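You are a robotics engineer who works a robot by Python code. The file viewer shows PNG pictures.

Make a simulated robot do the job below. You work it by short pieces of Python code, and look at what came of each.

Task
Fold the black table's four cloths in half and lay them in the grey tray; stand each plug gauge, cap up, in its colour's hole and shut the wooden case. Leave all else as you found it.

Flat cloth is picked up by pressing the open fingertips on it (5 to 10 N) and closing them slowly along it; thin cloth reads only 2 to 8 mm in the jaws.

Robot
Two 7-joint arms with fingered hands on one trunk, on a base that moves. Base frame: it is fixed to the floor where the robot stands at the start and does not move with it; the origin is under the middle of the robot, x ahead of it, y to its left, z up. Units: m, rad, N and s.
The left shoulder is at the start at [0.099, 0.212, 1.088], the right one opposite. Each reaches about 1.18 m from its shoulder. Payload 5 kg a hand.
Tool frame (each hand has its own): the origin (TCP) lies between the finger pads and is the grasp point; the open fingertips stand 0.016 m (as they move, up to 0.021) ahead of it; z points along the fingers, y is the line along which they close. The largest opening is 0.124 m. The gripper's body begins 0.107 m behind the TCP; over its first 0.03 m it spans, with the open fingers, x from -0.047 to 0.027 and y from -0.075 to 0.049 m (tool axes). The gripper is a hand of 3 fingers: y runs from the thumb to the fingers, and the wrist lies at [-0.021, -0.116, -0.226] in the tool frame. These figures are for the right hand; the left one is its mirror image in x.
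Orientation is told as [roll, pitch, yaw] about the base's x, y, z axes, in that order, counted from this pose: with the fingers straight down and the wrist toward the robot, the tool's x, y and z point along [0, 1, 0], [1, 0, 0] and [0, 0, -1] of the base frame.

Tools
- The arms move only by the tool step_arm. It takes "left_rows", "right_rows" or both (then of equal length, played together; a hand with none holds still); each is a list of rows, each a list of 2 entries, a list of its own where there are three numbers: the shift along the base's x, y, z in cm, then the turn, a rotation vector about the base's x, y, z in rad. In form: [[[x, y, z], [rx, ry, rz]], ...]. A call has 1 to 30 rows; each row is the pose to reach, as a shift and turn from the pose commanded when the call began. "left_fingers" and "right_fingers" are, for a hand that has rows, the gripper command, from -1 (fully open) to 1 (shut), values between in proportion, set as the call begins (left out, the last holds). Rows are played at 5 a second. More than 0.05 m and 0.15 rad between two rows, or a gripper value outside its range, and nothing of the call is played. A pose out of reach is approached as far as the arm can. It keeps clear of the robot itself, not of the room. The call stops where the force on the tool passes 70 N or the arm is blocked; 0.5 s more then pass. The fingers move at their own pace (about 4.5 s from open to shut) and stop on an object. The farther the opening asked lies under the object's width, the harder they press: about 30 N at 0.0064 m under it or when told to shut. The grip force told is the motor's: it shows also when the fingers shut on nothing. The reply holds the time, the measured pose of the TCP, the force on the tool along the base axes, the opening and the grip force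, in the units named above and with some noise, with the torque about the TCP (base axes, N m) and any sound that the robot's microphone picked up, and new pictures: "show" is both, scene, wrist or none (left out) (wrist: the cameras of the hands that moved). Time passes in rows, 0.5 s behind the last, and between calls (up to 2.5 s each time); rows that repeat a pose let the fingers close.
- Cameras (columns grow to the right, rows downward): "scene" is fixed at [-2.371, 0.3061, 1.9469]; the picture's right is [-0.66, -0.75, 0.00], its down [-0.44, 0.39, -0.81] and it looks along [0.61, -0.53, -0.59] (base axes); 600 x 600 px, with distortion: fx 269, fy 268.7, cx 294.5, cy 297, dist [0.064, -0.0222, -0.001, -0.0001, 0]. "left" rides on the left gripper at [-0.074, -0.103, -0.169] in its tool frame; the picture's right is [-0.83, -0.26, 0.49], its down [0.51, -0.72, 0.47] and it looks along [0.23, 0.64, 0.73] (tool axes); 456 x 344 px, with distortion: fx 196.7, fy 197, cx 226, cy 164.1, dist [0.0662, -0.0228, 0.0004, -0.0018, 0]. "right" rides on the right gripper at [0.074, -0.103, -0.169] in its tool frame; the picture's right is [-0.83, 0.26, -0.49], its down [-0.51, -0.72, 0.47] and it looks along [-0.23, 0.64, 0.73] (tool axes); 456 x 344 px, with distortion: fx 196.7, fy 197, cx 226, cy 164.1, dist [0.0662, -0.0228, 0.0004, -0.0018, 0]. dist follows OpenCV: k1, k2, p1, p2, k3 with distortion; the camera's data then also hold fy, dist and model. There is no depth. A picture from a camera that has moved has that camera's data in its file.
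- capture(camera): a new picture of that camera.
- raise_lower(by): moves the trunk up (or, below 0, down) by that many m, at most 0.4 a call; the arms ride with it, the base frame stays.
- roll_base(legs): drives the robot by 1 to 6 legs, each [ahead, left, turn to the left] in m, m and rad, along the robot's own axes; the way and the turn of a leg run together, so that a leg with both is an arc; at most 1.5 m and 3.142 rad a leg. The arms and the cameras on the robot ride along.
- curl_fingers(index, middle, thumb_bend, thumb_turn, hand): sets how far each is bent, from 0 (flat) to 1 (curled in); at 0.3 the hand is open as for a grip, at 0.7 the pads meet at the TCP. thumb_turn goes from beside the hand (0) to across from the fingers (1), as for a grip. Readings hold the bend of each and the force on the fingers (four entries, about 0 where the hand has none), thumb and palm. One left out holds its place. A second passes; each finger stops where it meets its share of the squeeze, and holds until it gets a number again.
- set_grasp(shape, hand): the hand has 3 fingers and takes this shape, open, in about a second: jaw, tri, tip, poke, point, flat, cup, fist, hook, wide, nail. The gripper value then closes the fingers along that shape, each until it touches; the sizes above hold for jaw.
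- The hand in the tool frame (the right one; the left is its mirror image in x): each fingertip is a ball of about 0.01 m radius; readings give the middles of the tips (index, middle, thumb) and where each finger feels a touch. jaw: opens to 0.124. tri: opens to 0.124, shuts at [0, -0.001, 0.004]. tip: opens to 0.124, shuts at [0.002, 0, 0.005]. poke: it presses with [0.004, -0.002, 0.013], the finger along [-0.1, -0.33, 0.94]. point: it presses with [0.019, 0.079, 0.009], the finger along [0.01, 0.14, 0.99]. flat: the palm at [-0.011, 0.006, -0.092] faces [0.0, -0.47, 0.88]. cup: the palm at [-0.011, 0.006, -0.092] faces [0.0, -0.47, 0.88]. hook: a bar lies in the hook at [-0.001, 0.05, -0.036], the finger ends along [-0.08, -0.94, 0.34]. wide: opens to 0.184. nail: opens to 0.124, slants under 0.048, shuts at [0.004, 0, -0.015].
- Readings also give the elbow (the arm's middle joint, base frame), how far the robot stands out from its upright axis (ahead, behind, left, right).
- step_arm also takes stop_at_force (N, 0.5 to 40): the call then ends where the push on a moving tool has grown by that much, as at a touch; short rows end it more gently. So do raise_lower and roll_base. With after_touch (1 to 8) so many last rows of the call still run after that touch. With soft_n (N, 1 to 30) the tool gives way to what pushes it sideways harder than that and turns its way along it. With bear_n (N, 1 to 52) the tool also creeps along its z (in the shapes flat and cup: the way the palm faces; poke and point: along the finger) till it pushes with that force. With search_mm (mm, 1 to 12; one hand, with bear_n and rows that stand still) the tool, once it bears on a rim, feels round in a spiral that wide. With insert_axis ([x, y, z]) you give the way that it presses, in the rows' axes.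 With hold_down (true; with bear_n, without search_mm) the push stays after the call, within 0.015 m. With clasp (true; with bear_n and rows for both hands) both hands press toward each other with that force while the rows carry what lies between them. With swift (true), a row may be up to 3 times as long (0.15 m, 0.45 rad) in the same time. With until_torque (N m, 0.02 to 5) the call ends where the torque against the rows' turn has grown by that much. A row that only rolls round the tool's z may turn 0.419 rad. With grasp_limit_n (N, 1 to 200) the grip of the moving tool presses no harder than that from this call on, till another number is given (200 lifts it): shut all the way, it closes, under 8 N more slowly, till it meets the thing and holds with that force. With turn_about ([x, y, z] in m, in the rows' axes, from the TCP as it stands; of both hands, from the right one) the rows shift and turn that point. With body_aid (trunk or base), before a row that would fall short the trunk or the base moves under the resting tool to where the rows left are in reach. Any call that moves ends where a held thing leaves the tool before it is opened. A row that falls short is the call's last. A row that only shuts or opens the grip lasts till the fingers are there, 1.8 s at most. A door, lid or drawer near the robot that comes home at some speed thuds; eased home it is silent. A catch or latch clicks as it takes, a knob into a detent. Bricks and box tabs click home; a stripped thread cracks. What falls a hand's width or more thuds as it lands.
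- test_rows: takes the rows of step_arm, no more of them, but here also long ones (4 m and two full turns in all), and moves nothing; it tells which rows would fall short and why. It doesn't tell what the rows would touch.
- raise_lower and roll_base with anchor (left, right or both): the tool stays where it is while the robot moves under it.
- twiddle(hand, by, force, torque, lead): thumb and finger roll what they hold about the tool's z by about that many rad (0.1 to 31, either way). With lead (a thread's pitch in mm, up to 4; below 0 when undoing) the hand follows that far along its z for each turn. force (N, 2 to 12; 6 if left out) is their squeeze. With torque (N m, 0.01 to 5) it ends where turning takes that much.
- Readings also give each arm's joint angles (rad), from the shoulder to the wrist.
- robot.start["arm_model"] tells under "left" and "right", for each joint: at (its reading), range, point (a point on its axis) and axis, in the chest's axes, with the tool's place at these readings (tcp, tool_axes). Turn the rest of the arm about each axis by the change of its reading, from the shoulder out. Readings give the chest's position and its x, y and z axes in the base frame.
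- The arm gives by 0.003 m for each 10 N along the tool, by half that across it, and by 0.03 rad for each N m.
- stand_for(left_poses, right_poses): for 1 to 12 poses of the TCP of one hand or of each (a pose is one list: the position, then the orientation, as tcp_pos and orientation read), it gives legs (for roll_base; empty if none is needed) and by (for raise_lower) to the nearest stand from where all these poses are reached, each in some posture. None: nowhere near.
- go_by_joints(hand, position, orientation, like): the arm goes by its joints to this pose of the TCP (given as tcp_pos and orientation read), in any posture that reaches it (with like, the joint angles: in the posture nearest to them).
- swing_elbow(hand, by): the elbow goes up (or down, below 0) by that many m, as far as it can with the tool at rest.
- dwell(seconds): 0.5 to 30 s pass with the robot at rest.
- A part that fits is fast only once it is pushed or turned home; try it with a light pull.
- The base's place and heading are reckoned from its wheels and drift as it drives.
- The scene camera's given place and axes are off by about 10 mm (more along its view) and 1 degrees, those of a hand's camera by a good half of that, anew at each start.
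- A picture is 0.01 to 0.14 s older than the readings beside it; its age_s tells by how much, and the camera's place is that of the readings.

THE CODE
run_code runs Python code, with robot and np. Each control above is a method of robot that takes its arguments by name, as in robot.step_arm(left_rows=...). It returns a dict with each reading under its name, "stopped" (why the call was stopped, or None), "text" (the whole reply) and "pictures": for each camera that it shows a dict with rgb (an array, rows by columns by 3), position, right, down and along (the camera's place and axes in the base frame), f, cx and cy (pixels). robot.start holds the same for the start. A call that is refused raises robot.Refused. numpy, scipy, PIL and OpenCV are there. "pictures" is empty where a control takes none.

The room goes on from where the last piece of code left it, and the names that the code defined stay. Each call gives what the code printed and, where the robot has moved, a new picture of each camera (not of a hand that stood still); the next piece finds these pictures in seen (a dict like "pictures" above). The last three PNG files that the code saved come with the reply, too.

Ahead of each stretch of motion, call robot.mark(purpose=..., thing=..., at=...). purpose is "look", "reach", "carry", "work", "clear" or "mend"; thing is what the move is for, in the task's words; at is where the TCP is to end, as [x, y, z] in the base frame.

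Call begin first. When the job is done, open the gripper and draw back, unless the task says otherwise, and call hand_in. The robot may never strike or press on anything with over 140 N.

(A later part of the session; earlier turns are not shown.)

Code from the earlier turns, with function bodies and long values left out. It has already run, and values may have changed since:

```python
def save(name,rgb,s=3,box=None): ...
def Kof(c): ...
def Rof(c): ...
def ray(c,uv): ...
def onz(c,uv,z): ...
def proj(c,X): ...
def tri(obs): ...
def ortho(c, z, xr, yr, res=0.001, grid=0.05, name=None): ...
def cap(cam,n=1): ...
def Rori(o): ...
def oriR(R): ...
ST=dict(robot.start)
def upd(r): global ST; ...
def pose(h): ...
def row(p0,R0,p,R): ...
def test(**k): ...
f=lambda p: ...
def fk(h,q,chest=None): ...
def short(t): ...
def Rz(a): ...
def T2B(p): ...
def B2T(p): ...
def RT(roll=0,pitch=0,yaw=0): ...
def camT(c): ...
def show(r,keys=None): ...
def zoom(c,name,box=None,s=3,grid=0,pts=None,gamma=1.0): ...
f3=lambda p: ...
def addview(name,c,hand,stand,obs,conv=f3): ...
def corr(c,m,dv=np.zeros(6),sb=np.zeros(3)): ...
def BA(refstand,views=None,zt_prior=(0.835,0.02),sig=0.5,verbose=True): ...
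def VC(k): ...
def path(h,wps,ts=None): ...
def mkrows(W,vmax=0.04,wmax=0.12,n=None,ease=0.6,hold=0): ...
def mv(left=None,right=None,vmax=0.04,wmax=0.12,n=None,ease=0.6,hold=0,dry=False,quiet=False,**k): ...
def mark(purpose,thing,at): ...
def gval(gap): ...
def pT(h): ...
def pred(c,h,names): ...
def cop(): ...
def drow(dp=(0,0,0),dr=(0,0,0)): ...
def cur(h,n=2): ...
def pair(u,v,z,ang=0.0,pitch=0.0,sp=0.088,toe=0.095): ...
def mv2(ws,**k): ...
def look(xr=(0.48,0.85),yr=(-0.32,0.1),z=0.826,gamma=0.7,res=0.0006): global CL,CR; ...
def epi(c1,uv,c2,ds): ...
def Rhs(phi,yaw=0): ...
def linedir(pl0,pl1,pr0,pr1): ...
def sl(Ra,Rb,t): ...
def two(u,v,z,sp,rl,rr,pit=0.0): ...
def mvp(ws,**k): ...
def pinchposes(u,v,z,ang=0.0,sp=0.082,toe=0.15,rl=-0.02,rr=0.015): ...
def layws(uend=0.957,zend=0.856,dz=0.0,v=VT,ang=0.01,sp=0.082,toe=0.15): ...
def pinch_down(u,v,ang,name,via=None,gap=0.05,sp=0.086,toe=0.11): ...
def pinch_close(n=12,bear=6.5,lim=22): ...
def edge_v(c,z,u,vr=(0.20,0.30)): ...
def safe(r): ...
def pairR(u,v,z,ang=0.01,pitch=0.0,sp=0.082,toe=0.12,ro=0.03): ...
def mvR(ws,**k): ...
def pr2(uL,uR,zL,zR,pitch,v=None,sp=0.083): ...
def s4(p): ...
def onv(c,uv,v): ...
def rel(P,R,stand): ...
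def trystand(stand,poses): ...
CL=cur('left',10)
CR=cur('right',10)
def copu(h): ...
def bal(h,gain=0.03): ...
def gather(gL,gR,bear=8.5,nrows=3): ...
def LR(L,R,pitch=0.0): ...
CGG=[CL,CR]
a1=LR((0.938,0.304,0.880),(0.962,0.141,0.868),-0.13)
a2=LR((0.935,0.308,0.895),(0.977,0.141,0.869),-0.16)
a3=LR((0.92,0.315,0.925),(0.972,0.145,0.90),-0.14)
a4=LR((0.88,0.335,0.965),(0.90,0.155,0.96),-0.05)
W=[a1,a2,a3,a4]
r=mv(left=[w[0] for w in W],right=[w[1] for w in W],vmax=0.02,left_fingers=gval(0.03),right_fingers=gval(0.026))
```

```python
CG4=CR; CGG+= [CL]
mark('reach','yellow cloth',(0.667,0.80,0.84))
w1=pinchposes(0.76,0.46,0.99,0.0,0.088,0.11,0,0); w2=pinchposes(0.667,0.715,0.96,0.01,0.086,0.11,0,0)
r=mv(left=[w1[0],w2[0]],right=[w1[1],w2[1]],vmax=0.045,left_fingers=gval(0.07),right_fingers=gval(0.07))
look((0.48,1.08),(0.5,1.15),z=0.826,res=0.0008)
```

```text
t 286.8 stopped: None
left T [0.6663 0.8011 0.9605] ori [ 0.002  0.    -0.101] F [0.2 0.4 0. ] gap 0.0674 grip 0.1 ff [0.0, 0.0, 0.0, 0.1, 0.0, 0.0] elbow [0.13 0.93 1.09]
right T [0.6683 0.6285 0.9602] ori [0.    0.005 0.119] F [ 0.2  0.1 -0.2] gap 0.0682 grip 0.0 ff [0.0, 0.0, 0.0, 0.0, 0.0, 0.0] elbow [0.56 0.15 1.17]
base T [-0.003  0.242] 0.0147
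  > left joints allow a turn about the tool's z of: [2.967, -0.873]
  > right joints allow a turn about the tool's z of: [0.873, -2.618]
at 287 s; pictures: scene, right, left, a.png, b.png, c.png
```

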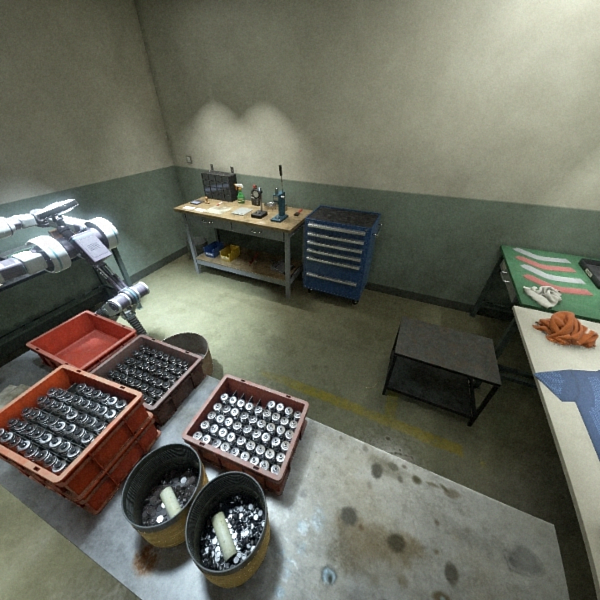

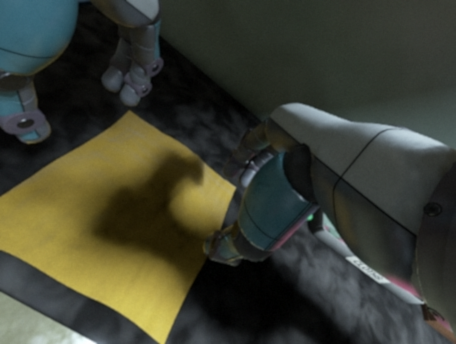

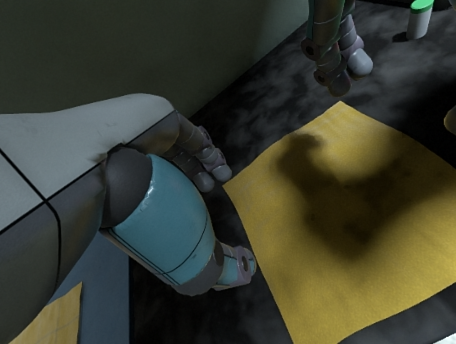

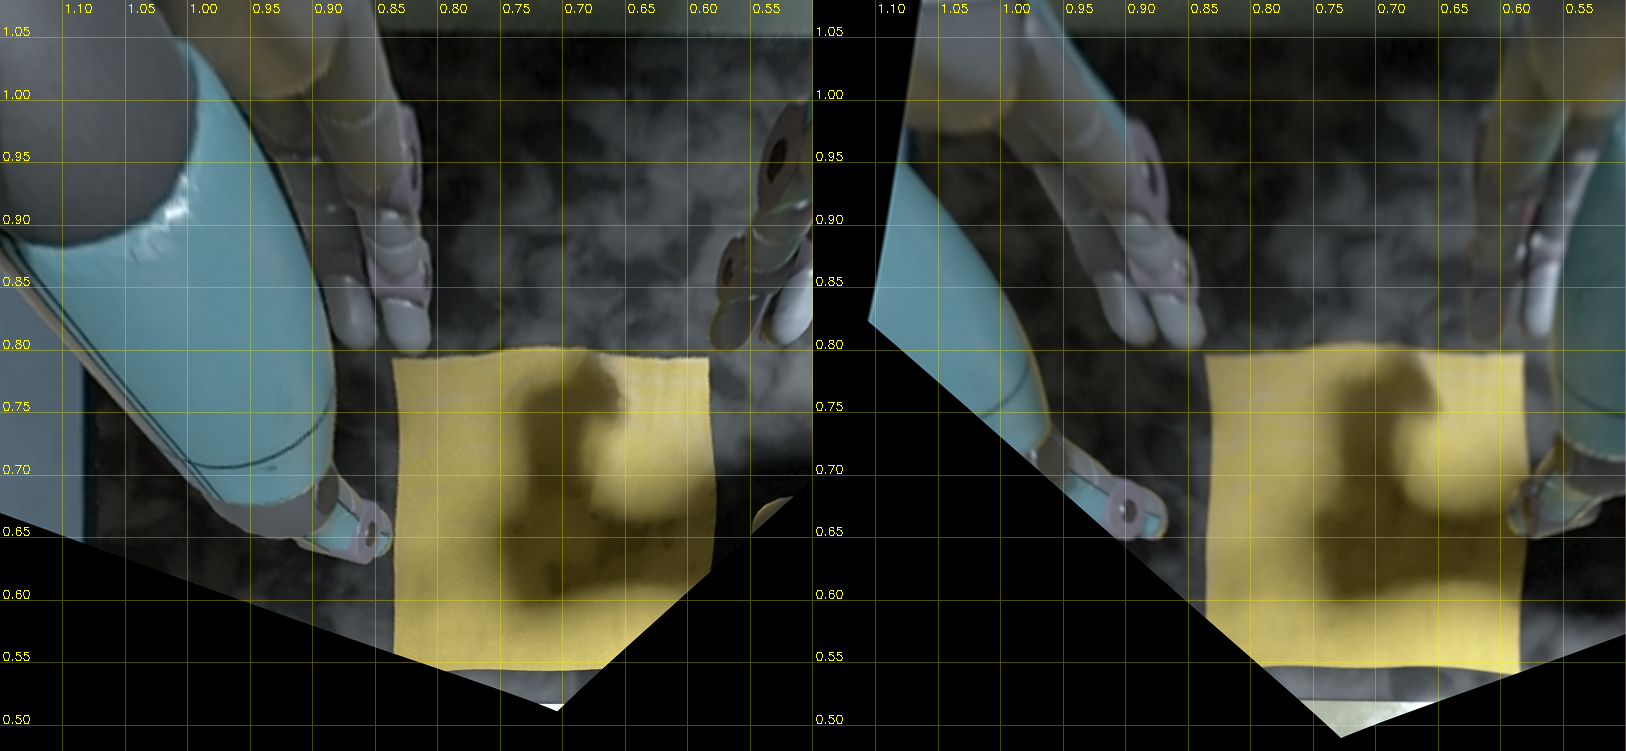

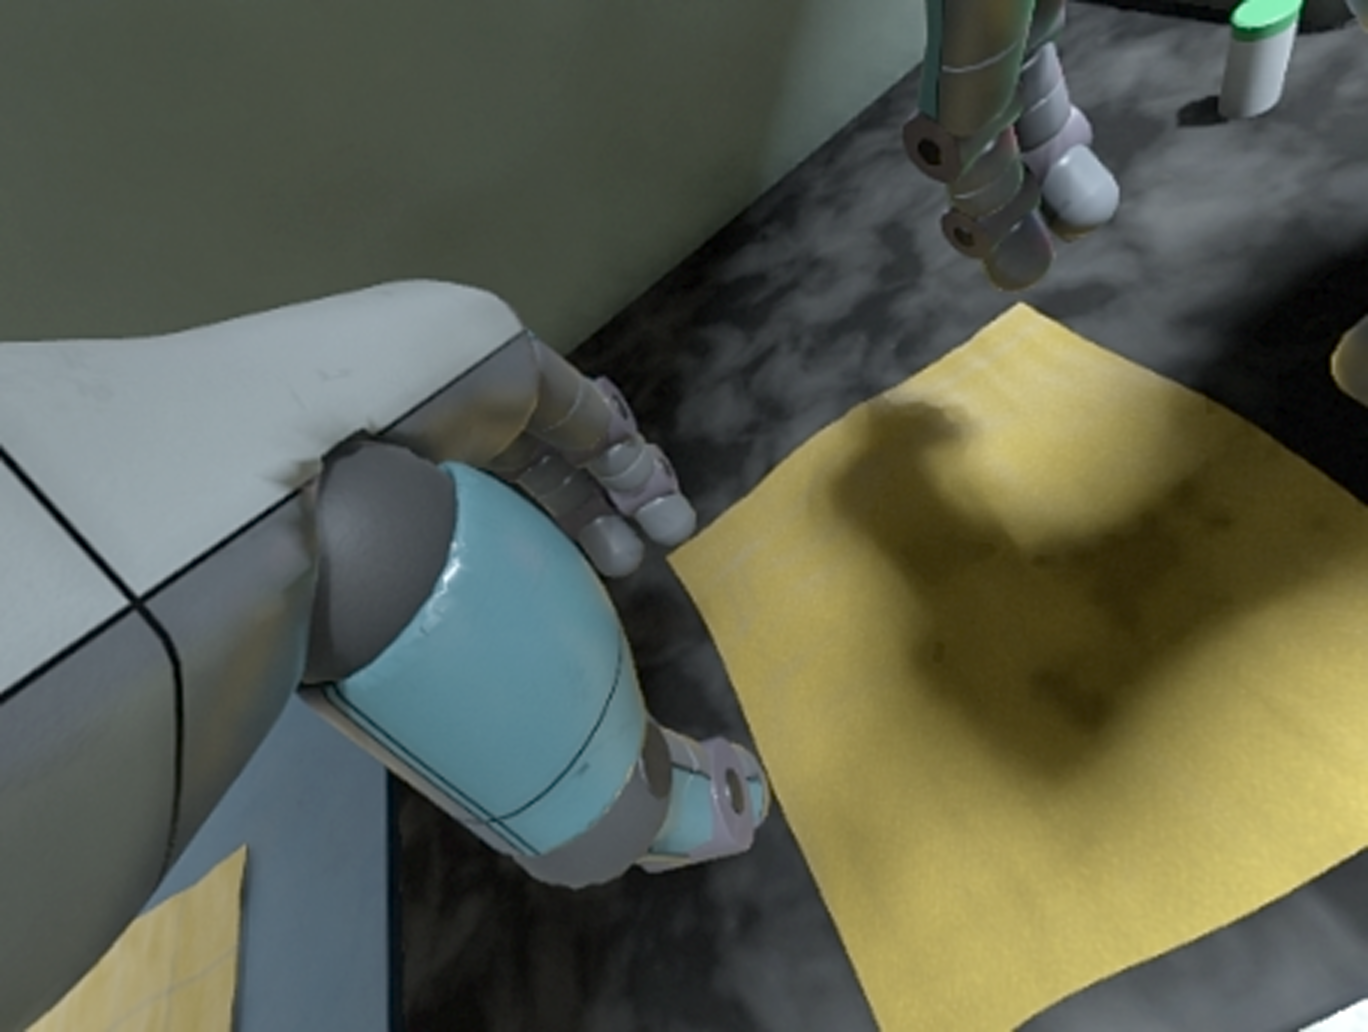

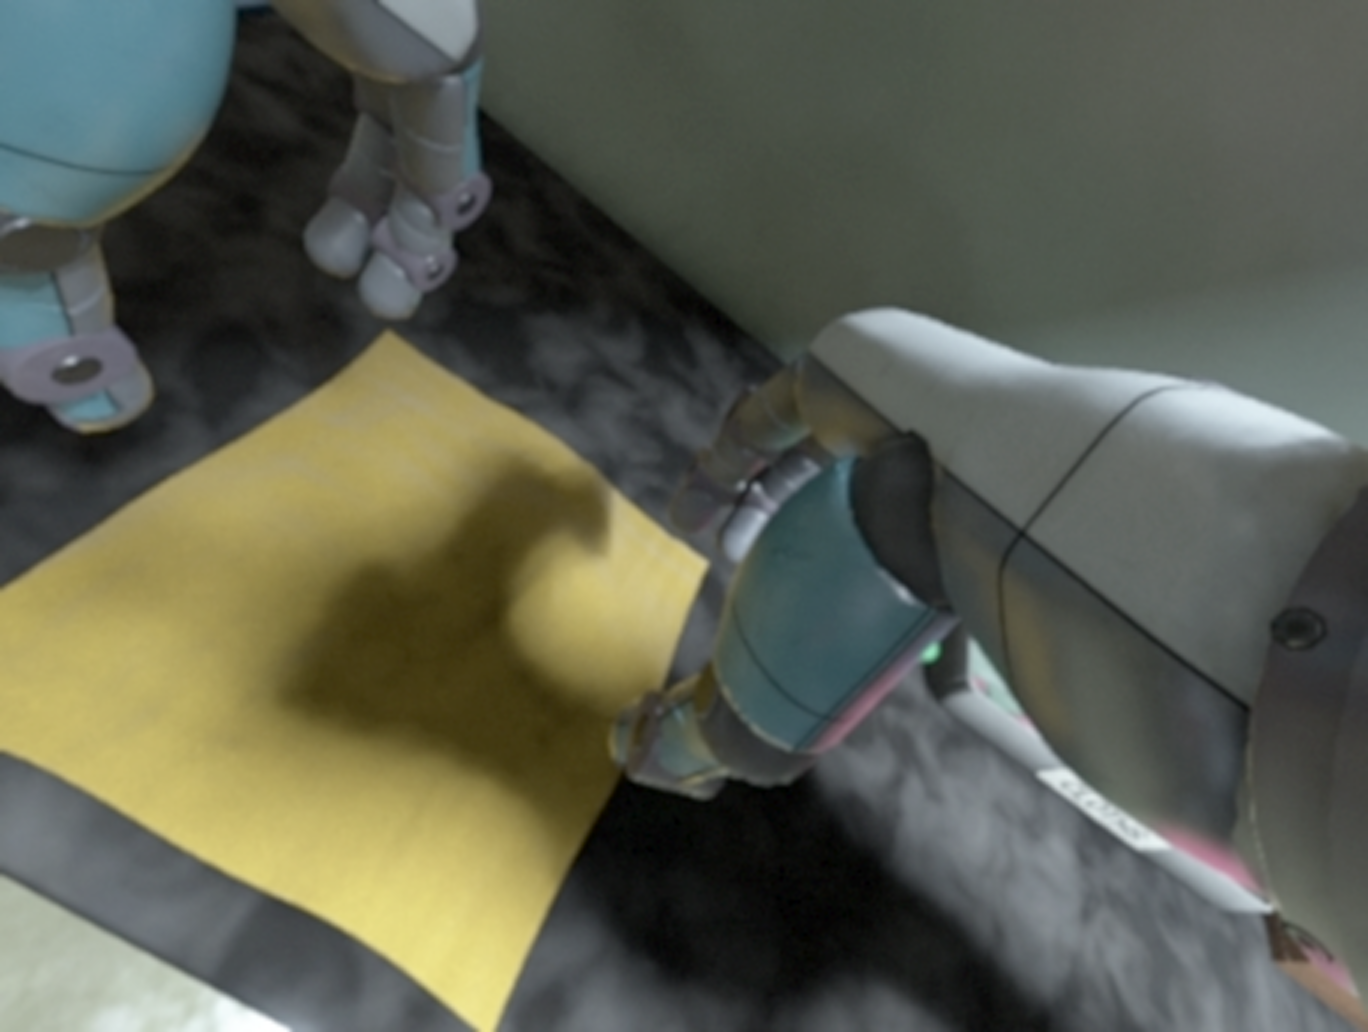

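```python
CY=[CL,CR]; CGG.append(CL)
pinch_down(0.668,0.708,0.0,'yellow cloth',gap=0.07)
print(copu('left'),copu('right'))
```

```text
t 290.4 stopped: None
left T [0.6684 0.7937 0.8401] ori [-0.007 -0.005 -0.108] F [0.6 1.6 5. ] gap 0.0702 grip 0.0 ff [0.1, 0.0, 0.0, 0.0, 0.1, 0.1] elbow [0.12 0.93 1.09]
right T [0.6674 0.6213 0.8381] ori [ 0.003 -0.014  0.11 ] F [-0.7 -1.   7.5] gap 0.0696 grip 0.1 ff [0.0, 0.0, 0.1, 0.1, 0.0, 0.0] elbow [0.57 0.14 1.08]
base T [-0.003  0.242] 0.0147
  > left joints allow a turn about the tool's z of: [3.142, -1.571]
  > right joints allow a turn about the tool's z of: [0.873, -2.618]
left [0.63 1.58 5.  ] cop u,v 0.025 -0.007 [None, None, [-0.005, -0.0472, 0.0155]]
right [-0.69 -1.    7.5 ] cop u,v 0.05 -0.001 [None, None, [0.0059, -0.0112, 0.0152]]
[[-0.0076, 0.0432, 0.0048], [0.0158, 0.0449, 0.005], [0.0002, -0.0462, 0.0037]] [[0.0076, 0.0441, 0.0055], [-0.015, 0.0445, 0.0048], [0.0002, -0.0461, 0.0033]]
(np.float64(0.02324545065789802), np.float64(5.0)) (np.float64(0.05100691231966728), np.float64(7.5))
at 290 s; pictures: scene, right, left
```

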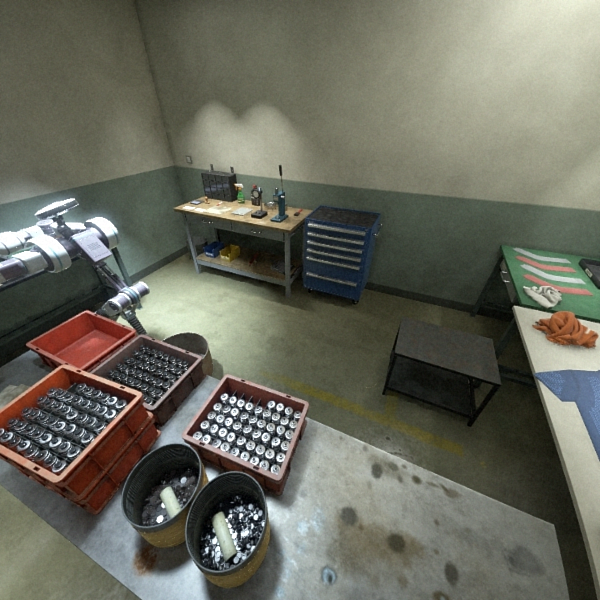

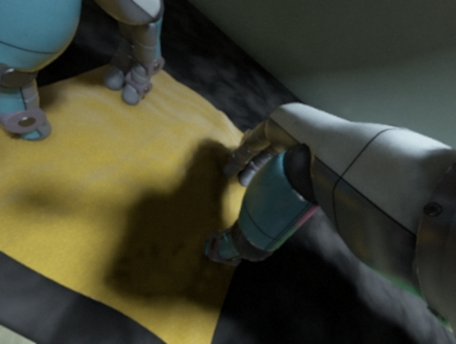

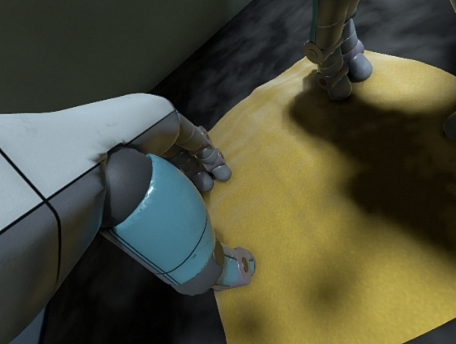

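```python
mark('work','yellow cloth',(0.668,0.794,0.84))
r=robot.step_arm(left_rows=[drow((0,0,0),(0,-0.006,0))]*3,right_rows=[drow((0,0,0),(0,-0.018,0))]*3,bear_n=9); show(r); print(copu('left'),copu('right'))
```

```text
t 291.5 stopped: None
left T [0.6679 0.7935 0.84  ] ori [-0.007 -0.01  -0.106] F [0.7 2.4 8.5] gap 0.0706 grip 0.1 ff [0.0, 0.0, 0.0, 0.0, 0.0, 0.1] elbow [0.12 0.93 1.08]
right T [0.6677 0.6217 0.8382] ori [ 0.009 -0.021  0.11 ] F [ 0.3 -1.1  6.8] gap 0.069 grip 0.1 ff [0.0, 0.0, 0.1, 0.0, 4.5, 0.0] elbow [0.56 0.14 1.08]
base T [-0.003  0.242] 0.0147
  > left joints allow a turn about the tool's z of: [3.142, -1.571]
  > right joints allow a turn about the tool's z of: [0.873, -2.793]
(np.float64(0.01439987728008165), np.float64(8.5)) (np.float64(-0.014008474963750198), np.float64(6.8))
at 292 s; pictures: scene
```

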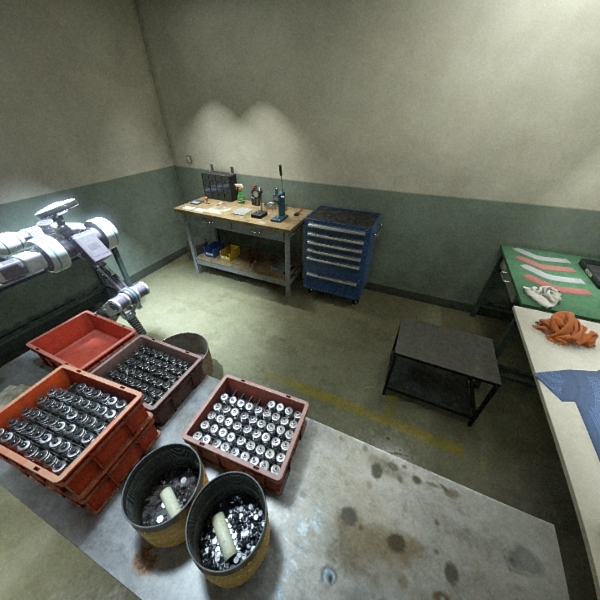

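```python
gather([0.052,0.032],[0.052,0.032],bear=9)
look((0.48,0.85),(0.53,0.89),z=0.826,res=0.0005)
```

```text
None | L 0.0446 16.6 [0.017 4.6  ] [0.0213, 0.0362, -0.0163] | R 0.0613 23.5 [-0.018  8.9  ] [0.0363, 0.0388, -0.045]
None | L 0.0211 2.7 [8.0e-03 9.6e+00] [0.0121, 0.0208, -0.0124] | R 0.0202 3.5 [8.0e-03 9.1e+00] [0.0097, 0.0191, -0.0121]
at 294 s; pictures: scene, right, left, a.png, b.png, c.png
```

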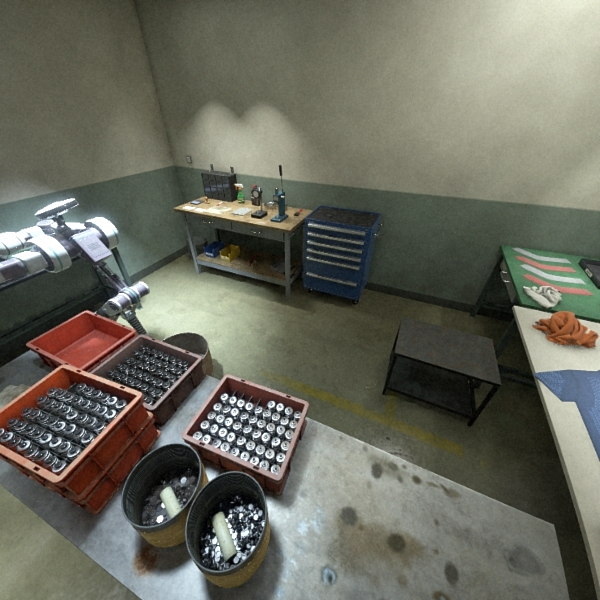

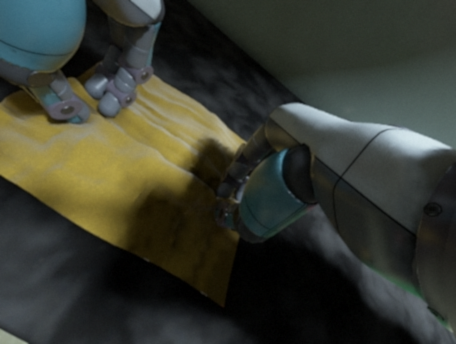

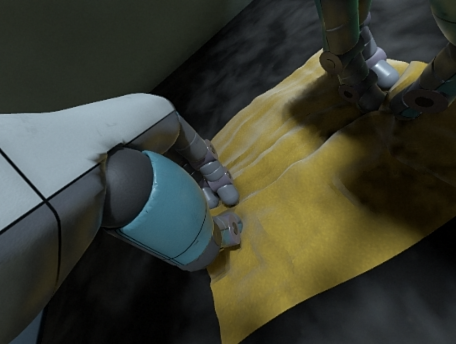

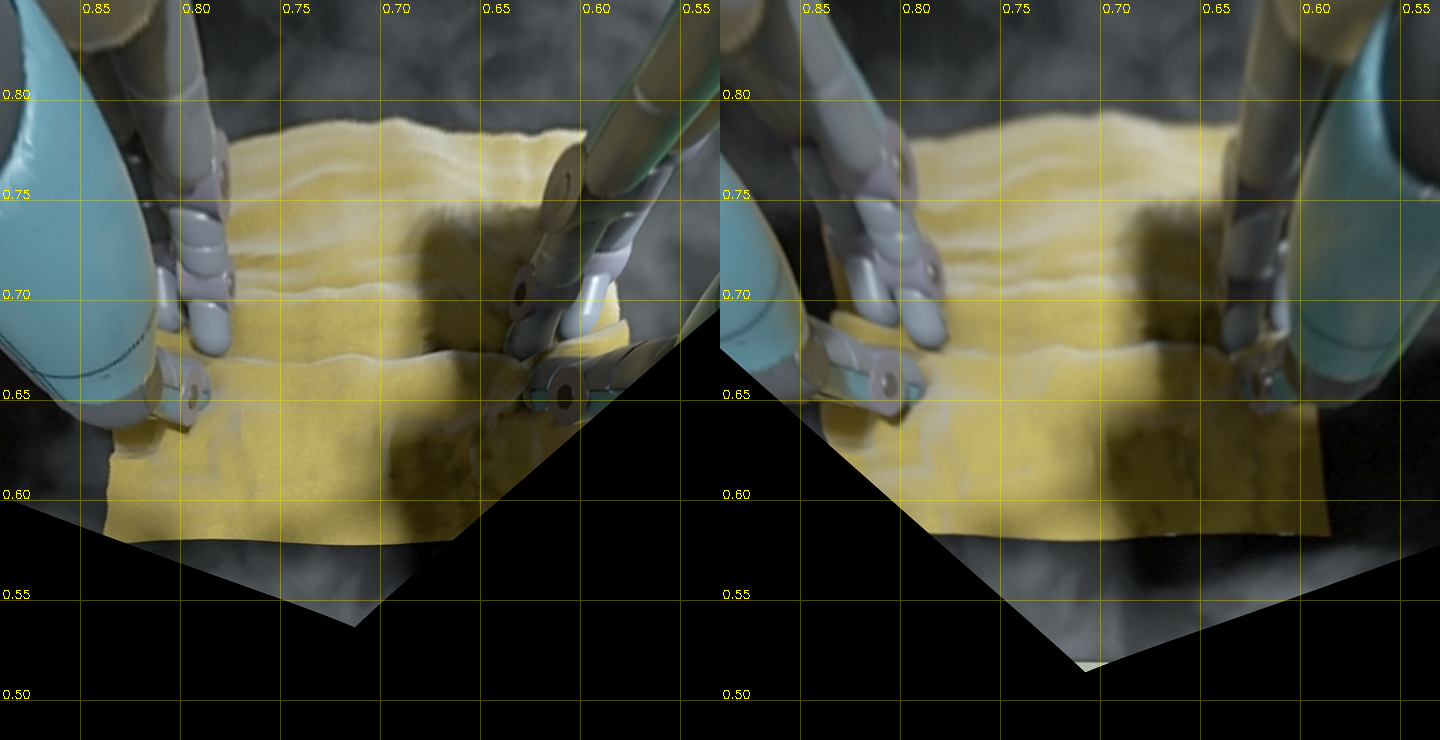

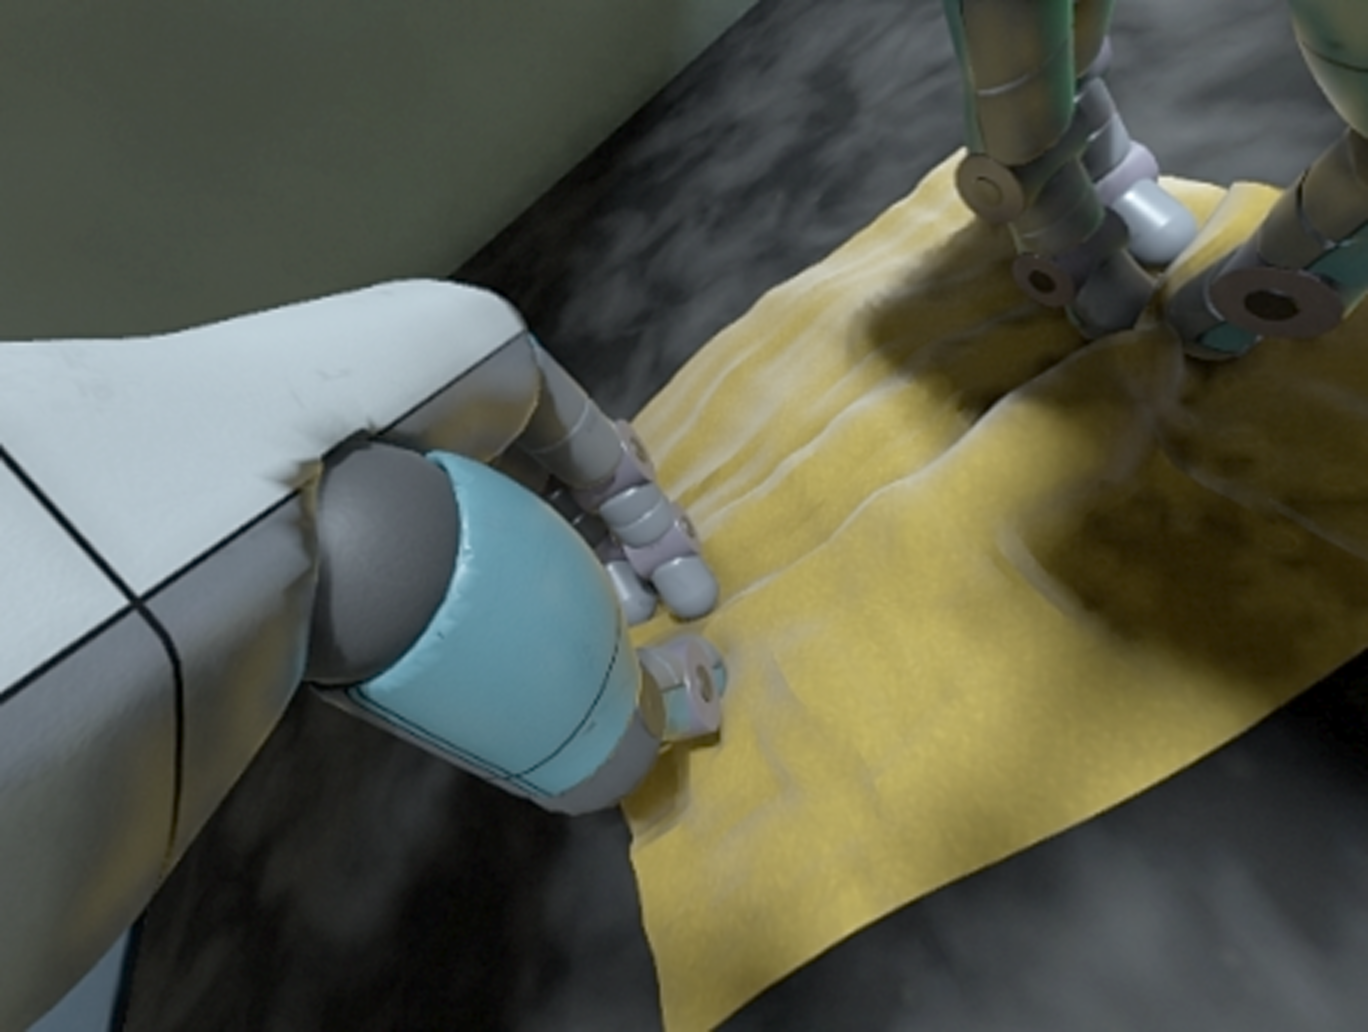

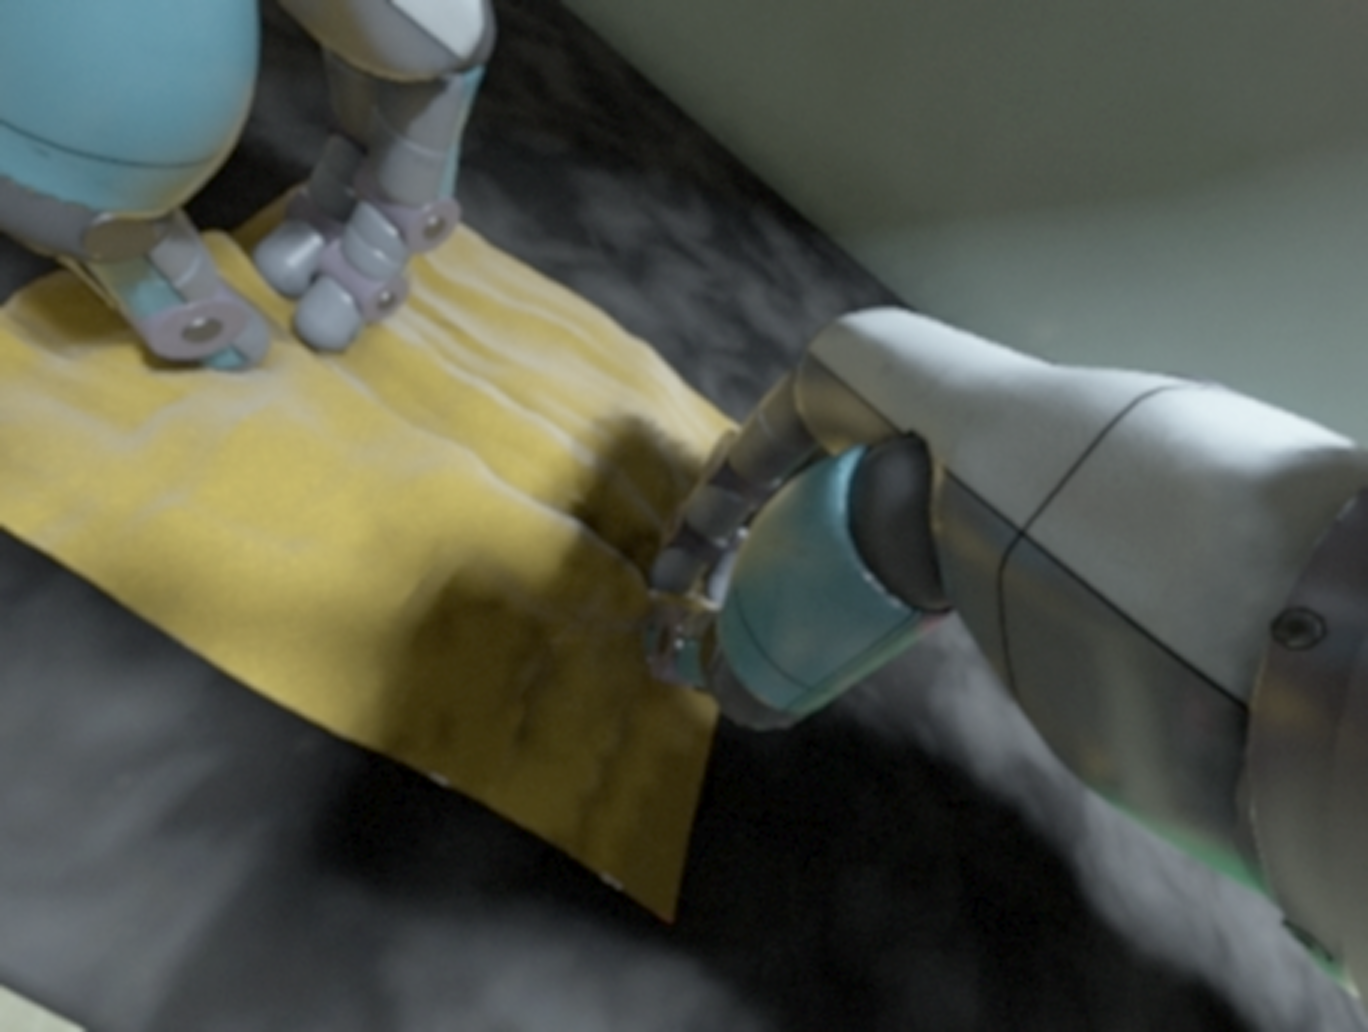

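```python
print(onv(CL,f3((1240,183)),0.584), onv(CR,f3((218,231)),0.834))
print(tri([(CL,f3((875,492))),(CR,f3((478,465)))]))
print(ST['left_fingertips'],ST['right_fingertips'],ST['left_touch'],ST['right_touch'])
print({k:v for k,v in ST.items() if 'bend' in k or 'curl' in k or 'fingers' in k})
zoom(CL,'b.png',box=(300,30,456,150),s=8,gamma=0.6); zoom(CR,'c.png',box=(20,50,176,170),s=8,gamma=0.6)
```

```text
[0.68397295 0.584      0.83303613] [0.69426092 0.834      0.82539495]
(array([0.67071902, 0.71462581, 0.83043845]), [0.0003952079893618818, 0.0003952079893618544])
[[-0.0084, 0.0121, 0.0029], [0.0153, 0.0208, 0.0028], [-0.0009, -0.0124, 0.0003]] [[0.0085, 0.0097, 0.0015], [-0.0156, 0.0191, 0.003], [0.0002, -0.0121, -0.0003]] [None, None, [-0.0049, -0.0157, 0.0138]] [None, [-0.0102, 0.0146, 0.0141], [0.0061, -0.0142, 0.0138]]
{'left_bend': [0.7, 0.64, 0.64, 1.0], 'right_bend': [0.71, 0.65, 0.64, 1.0]}
at 294 s; pictures: b.png, c.png
```

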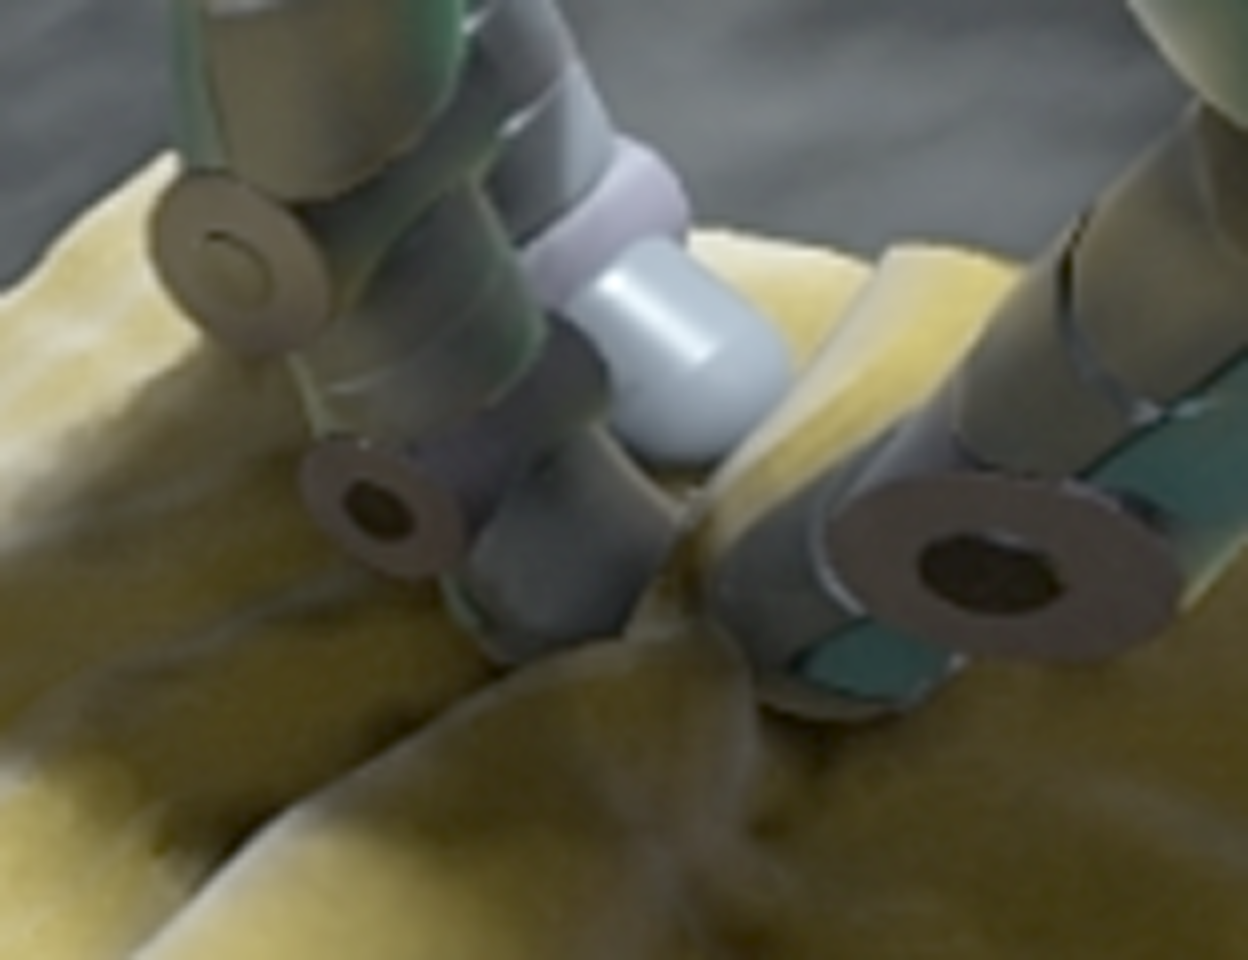

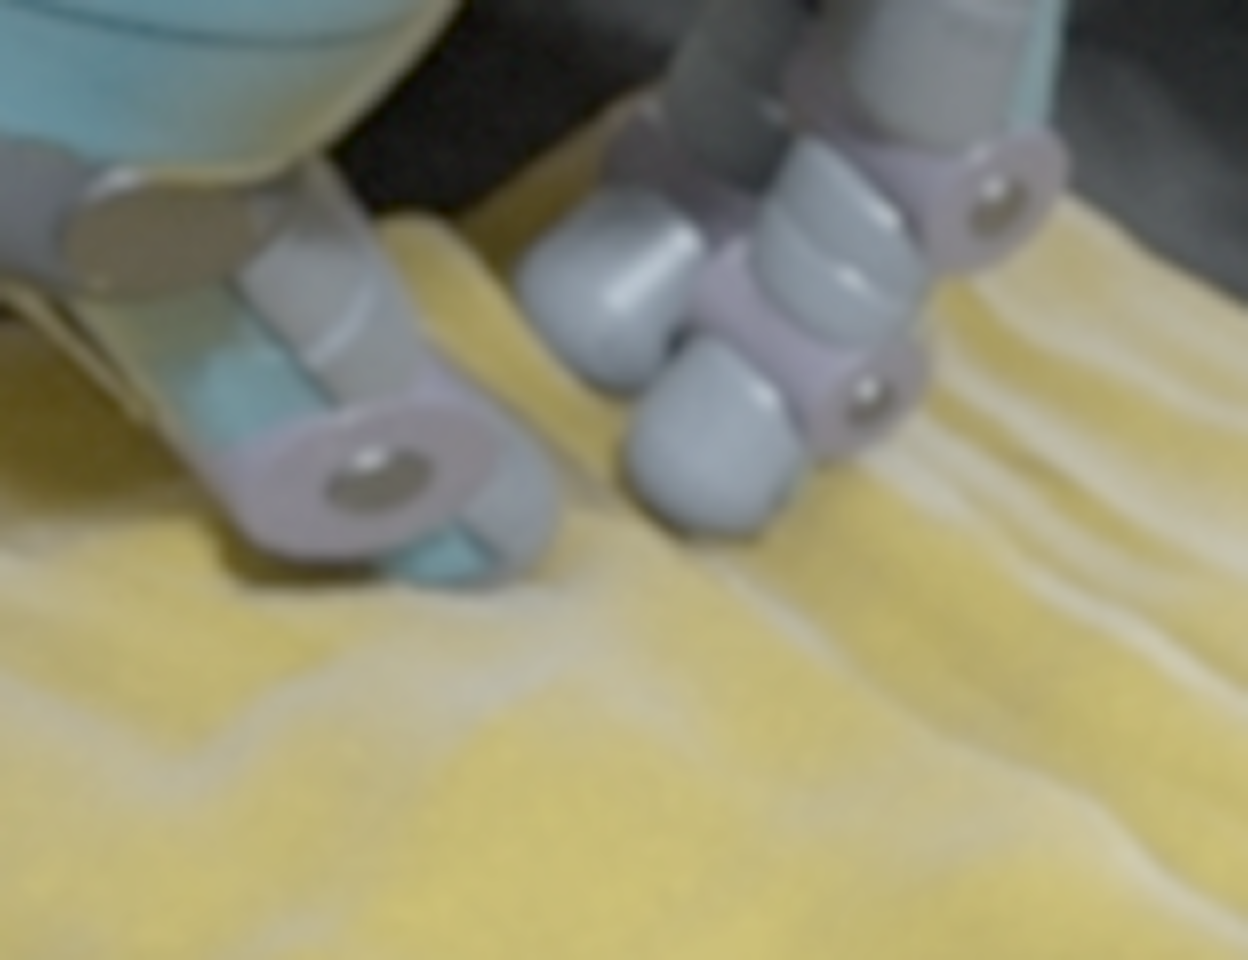

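```python
mark('mend','yellow cloth',(0.686,0.794,0.84))
rows=[drow((0,0,0.004)),drow((0.006,0,0.006)),drow((0.013,0,0.007)),drow((0.018,0,0.007)),drow((0.018,0,0.006))]
r=robot.step_arm(left_rows=rows,right_rows=rows,left_fingers=gval(0.046),right_fingers=gval(0.046)); show(r)
print(ST['left_fingertips'],ST['right_fingertips'])
look((0.48,0.85),(0.53,0.89),z=0.826,res=0.0005)
```

```text
t 295.4 stopped: None
left T [0.6866 0.7931 0.8383] ori [-0.009 -0.007 -0.115] F [0.5 0.1 0.2] gap 0.0381 grip 0.1 ff [0.0, 0.0, 0.1, 0.0, 0.0, 0.0] elbow [0.14 0.93 1.08]
right T [0.6858 0.6222 0.8383] ori [ 0.007 -0.01   0.114] F [0.5 0.9 2.1] gap 0.048 grip 23.7 ff [0.1, 0.0, 0.0, 0.0, 0.0, 0.0] elbow [0.56 0.14 1.08]
base T [-0.003  0.242] 0.0147
  > left joints allow a turn about the tool's z of: [3.142, -1.571]
  > right joints allow a turn about the tool's z of: [0.873, -2.618]
[[-0.0081, 0.0197, 0.0022], [0.0148, 0.028, 0.0034], [-0.0017, -0.0105, -0.0006]] [[0.0094, 0.0346, 0.0051], [-0.0158, 0.0335, 0.005], [-0.0003, -0.032, 0.0028]]
at 296 s; pictures: scene, right, left, a.png, b.png, c.png
```

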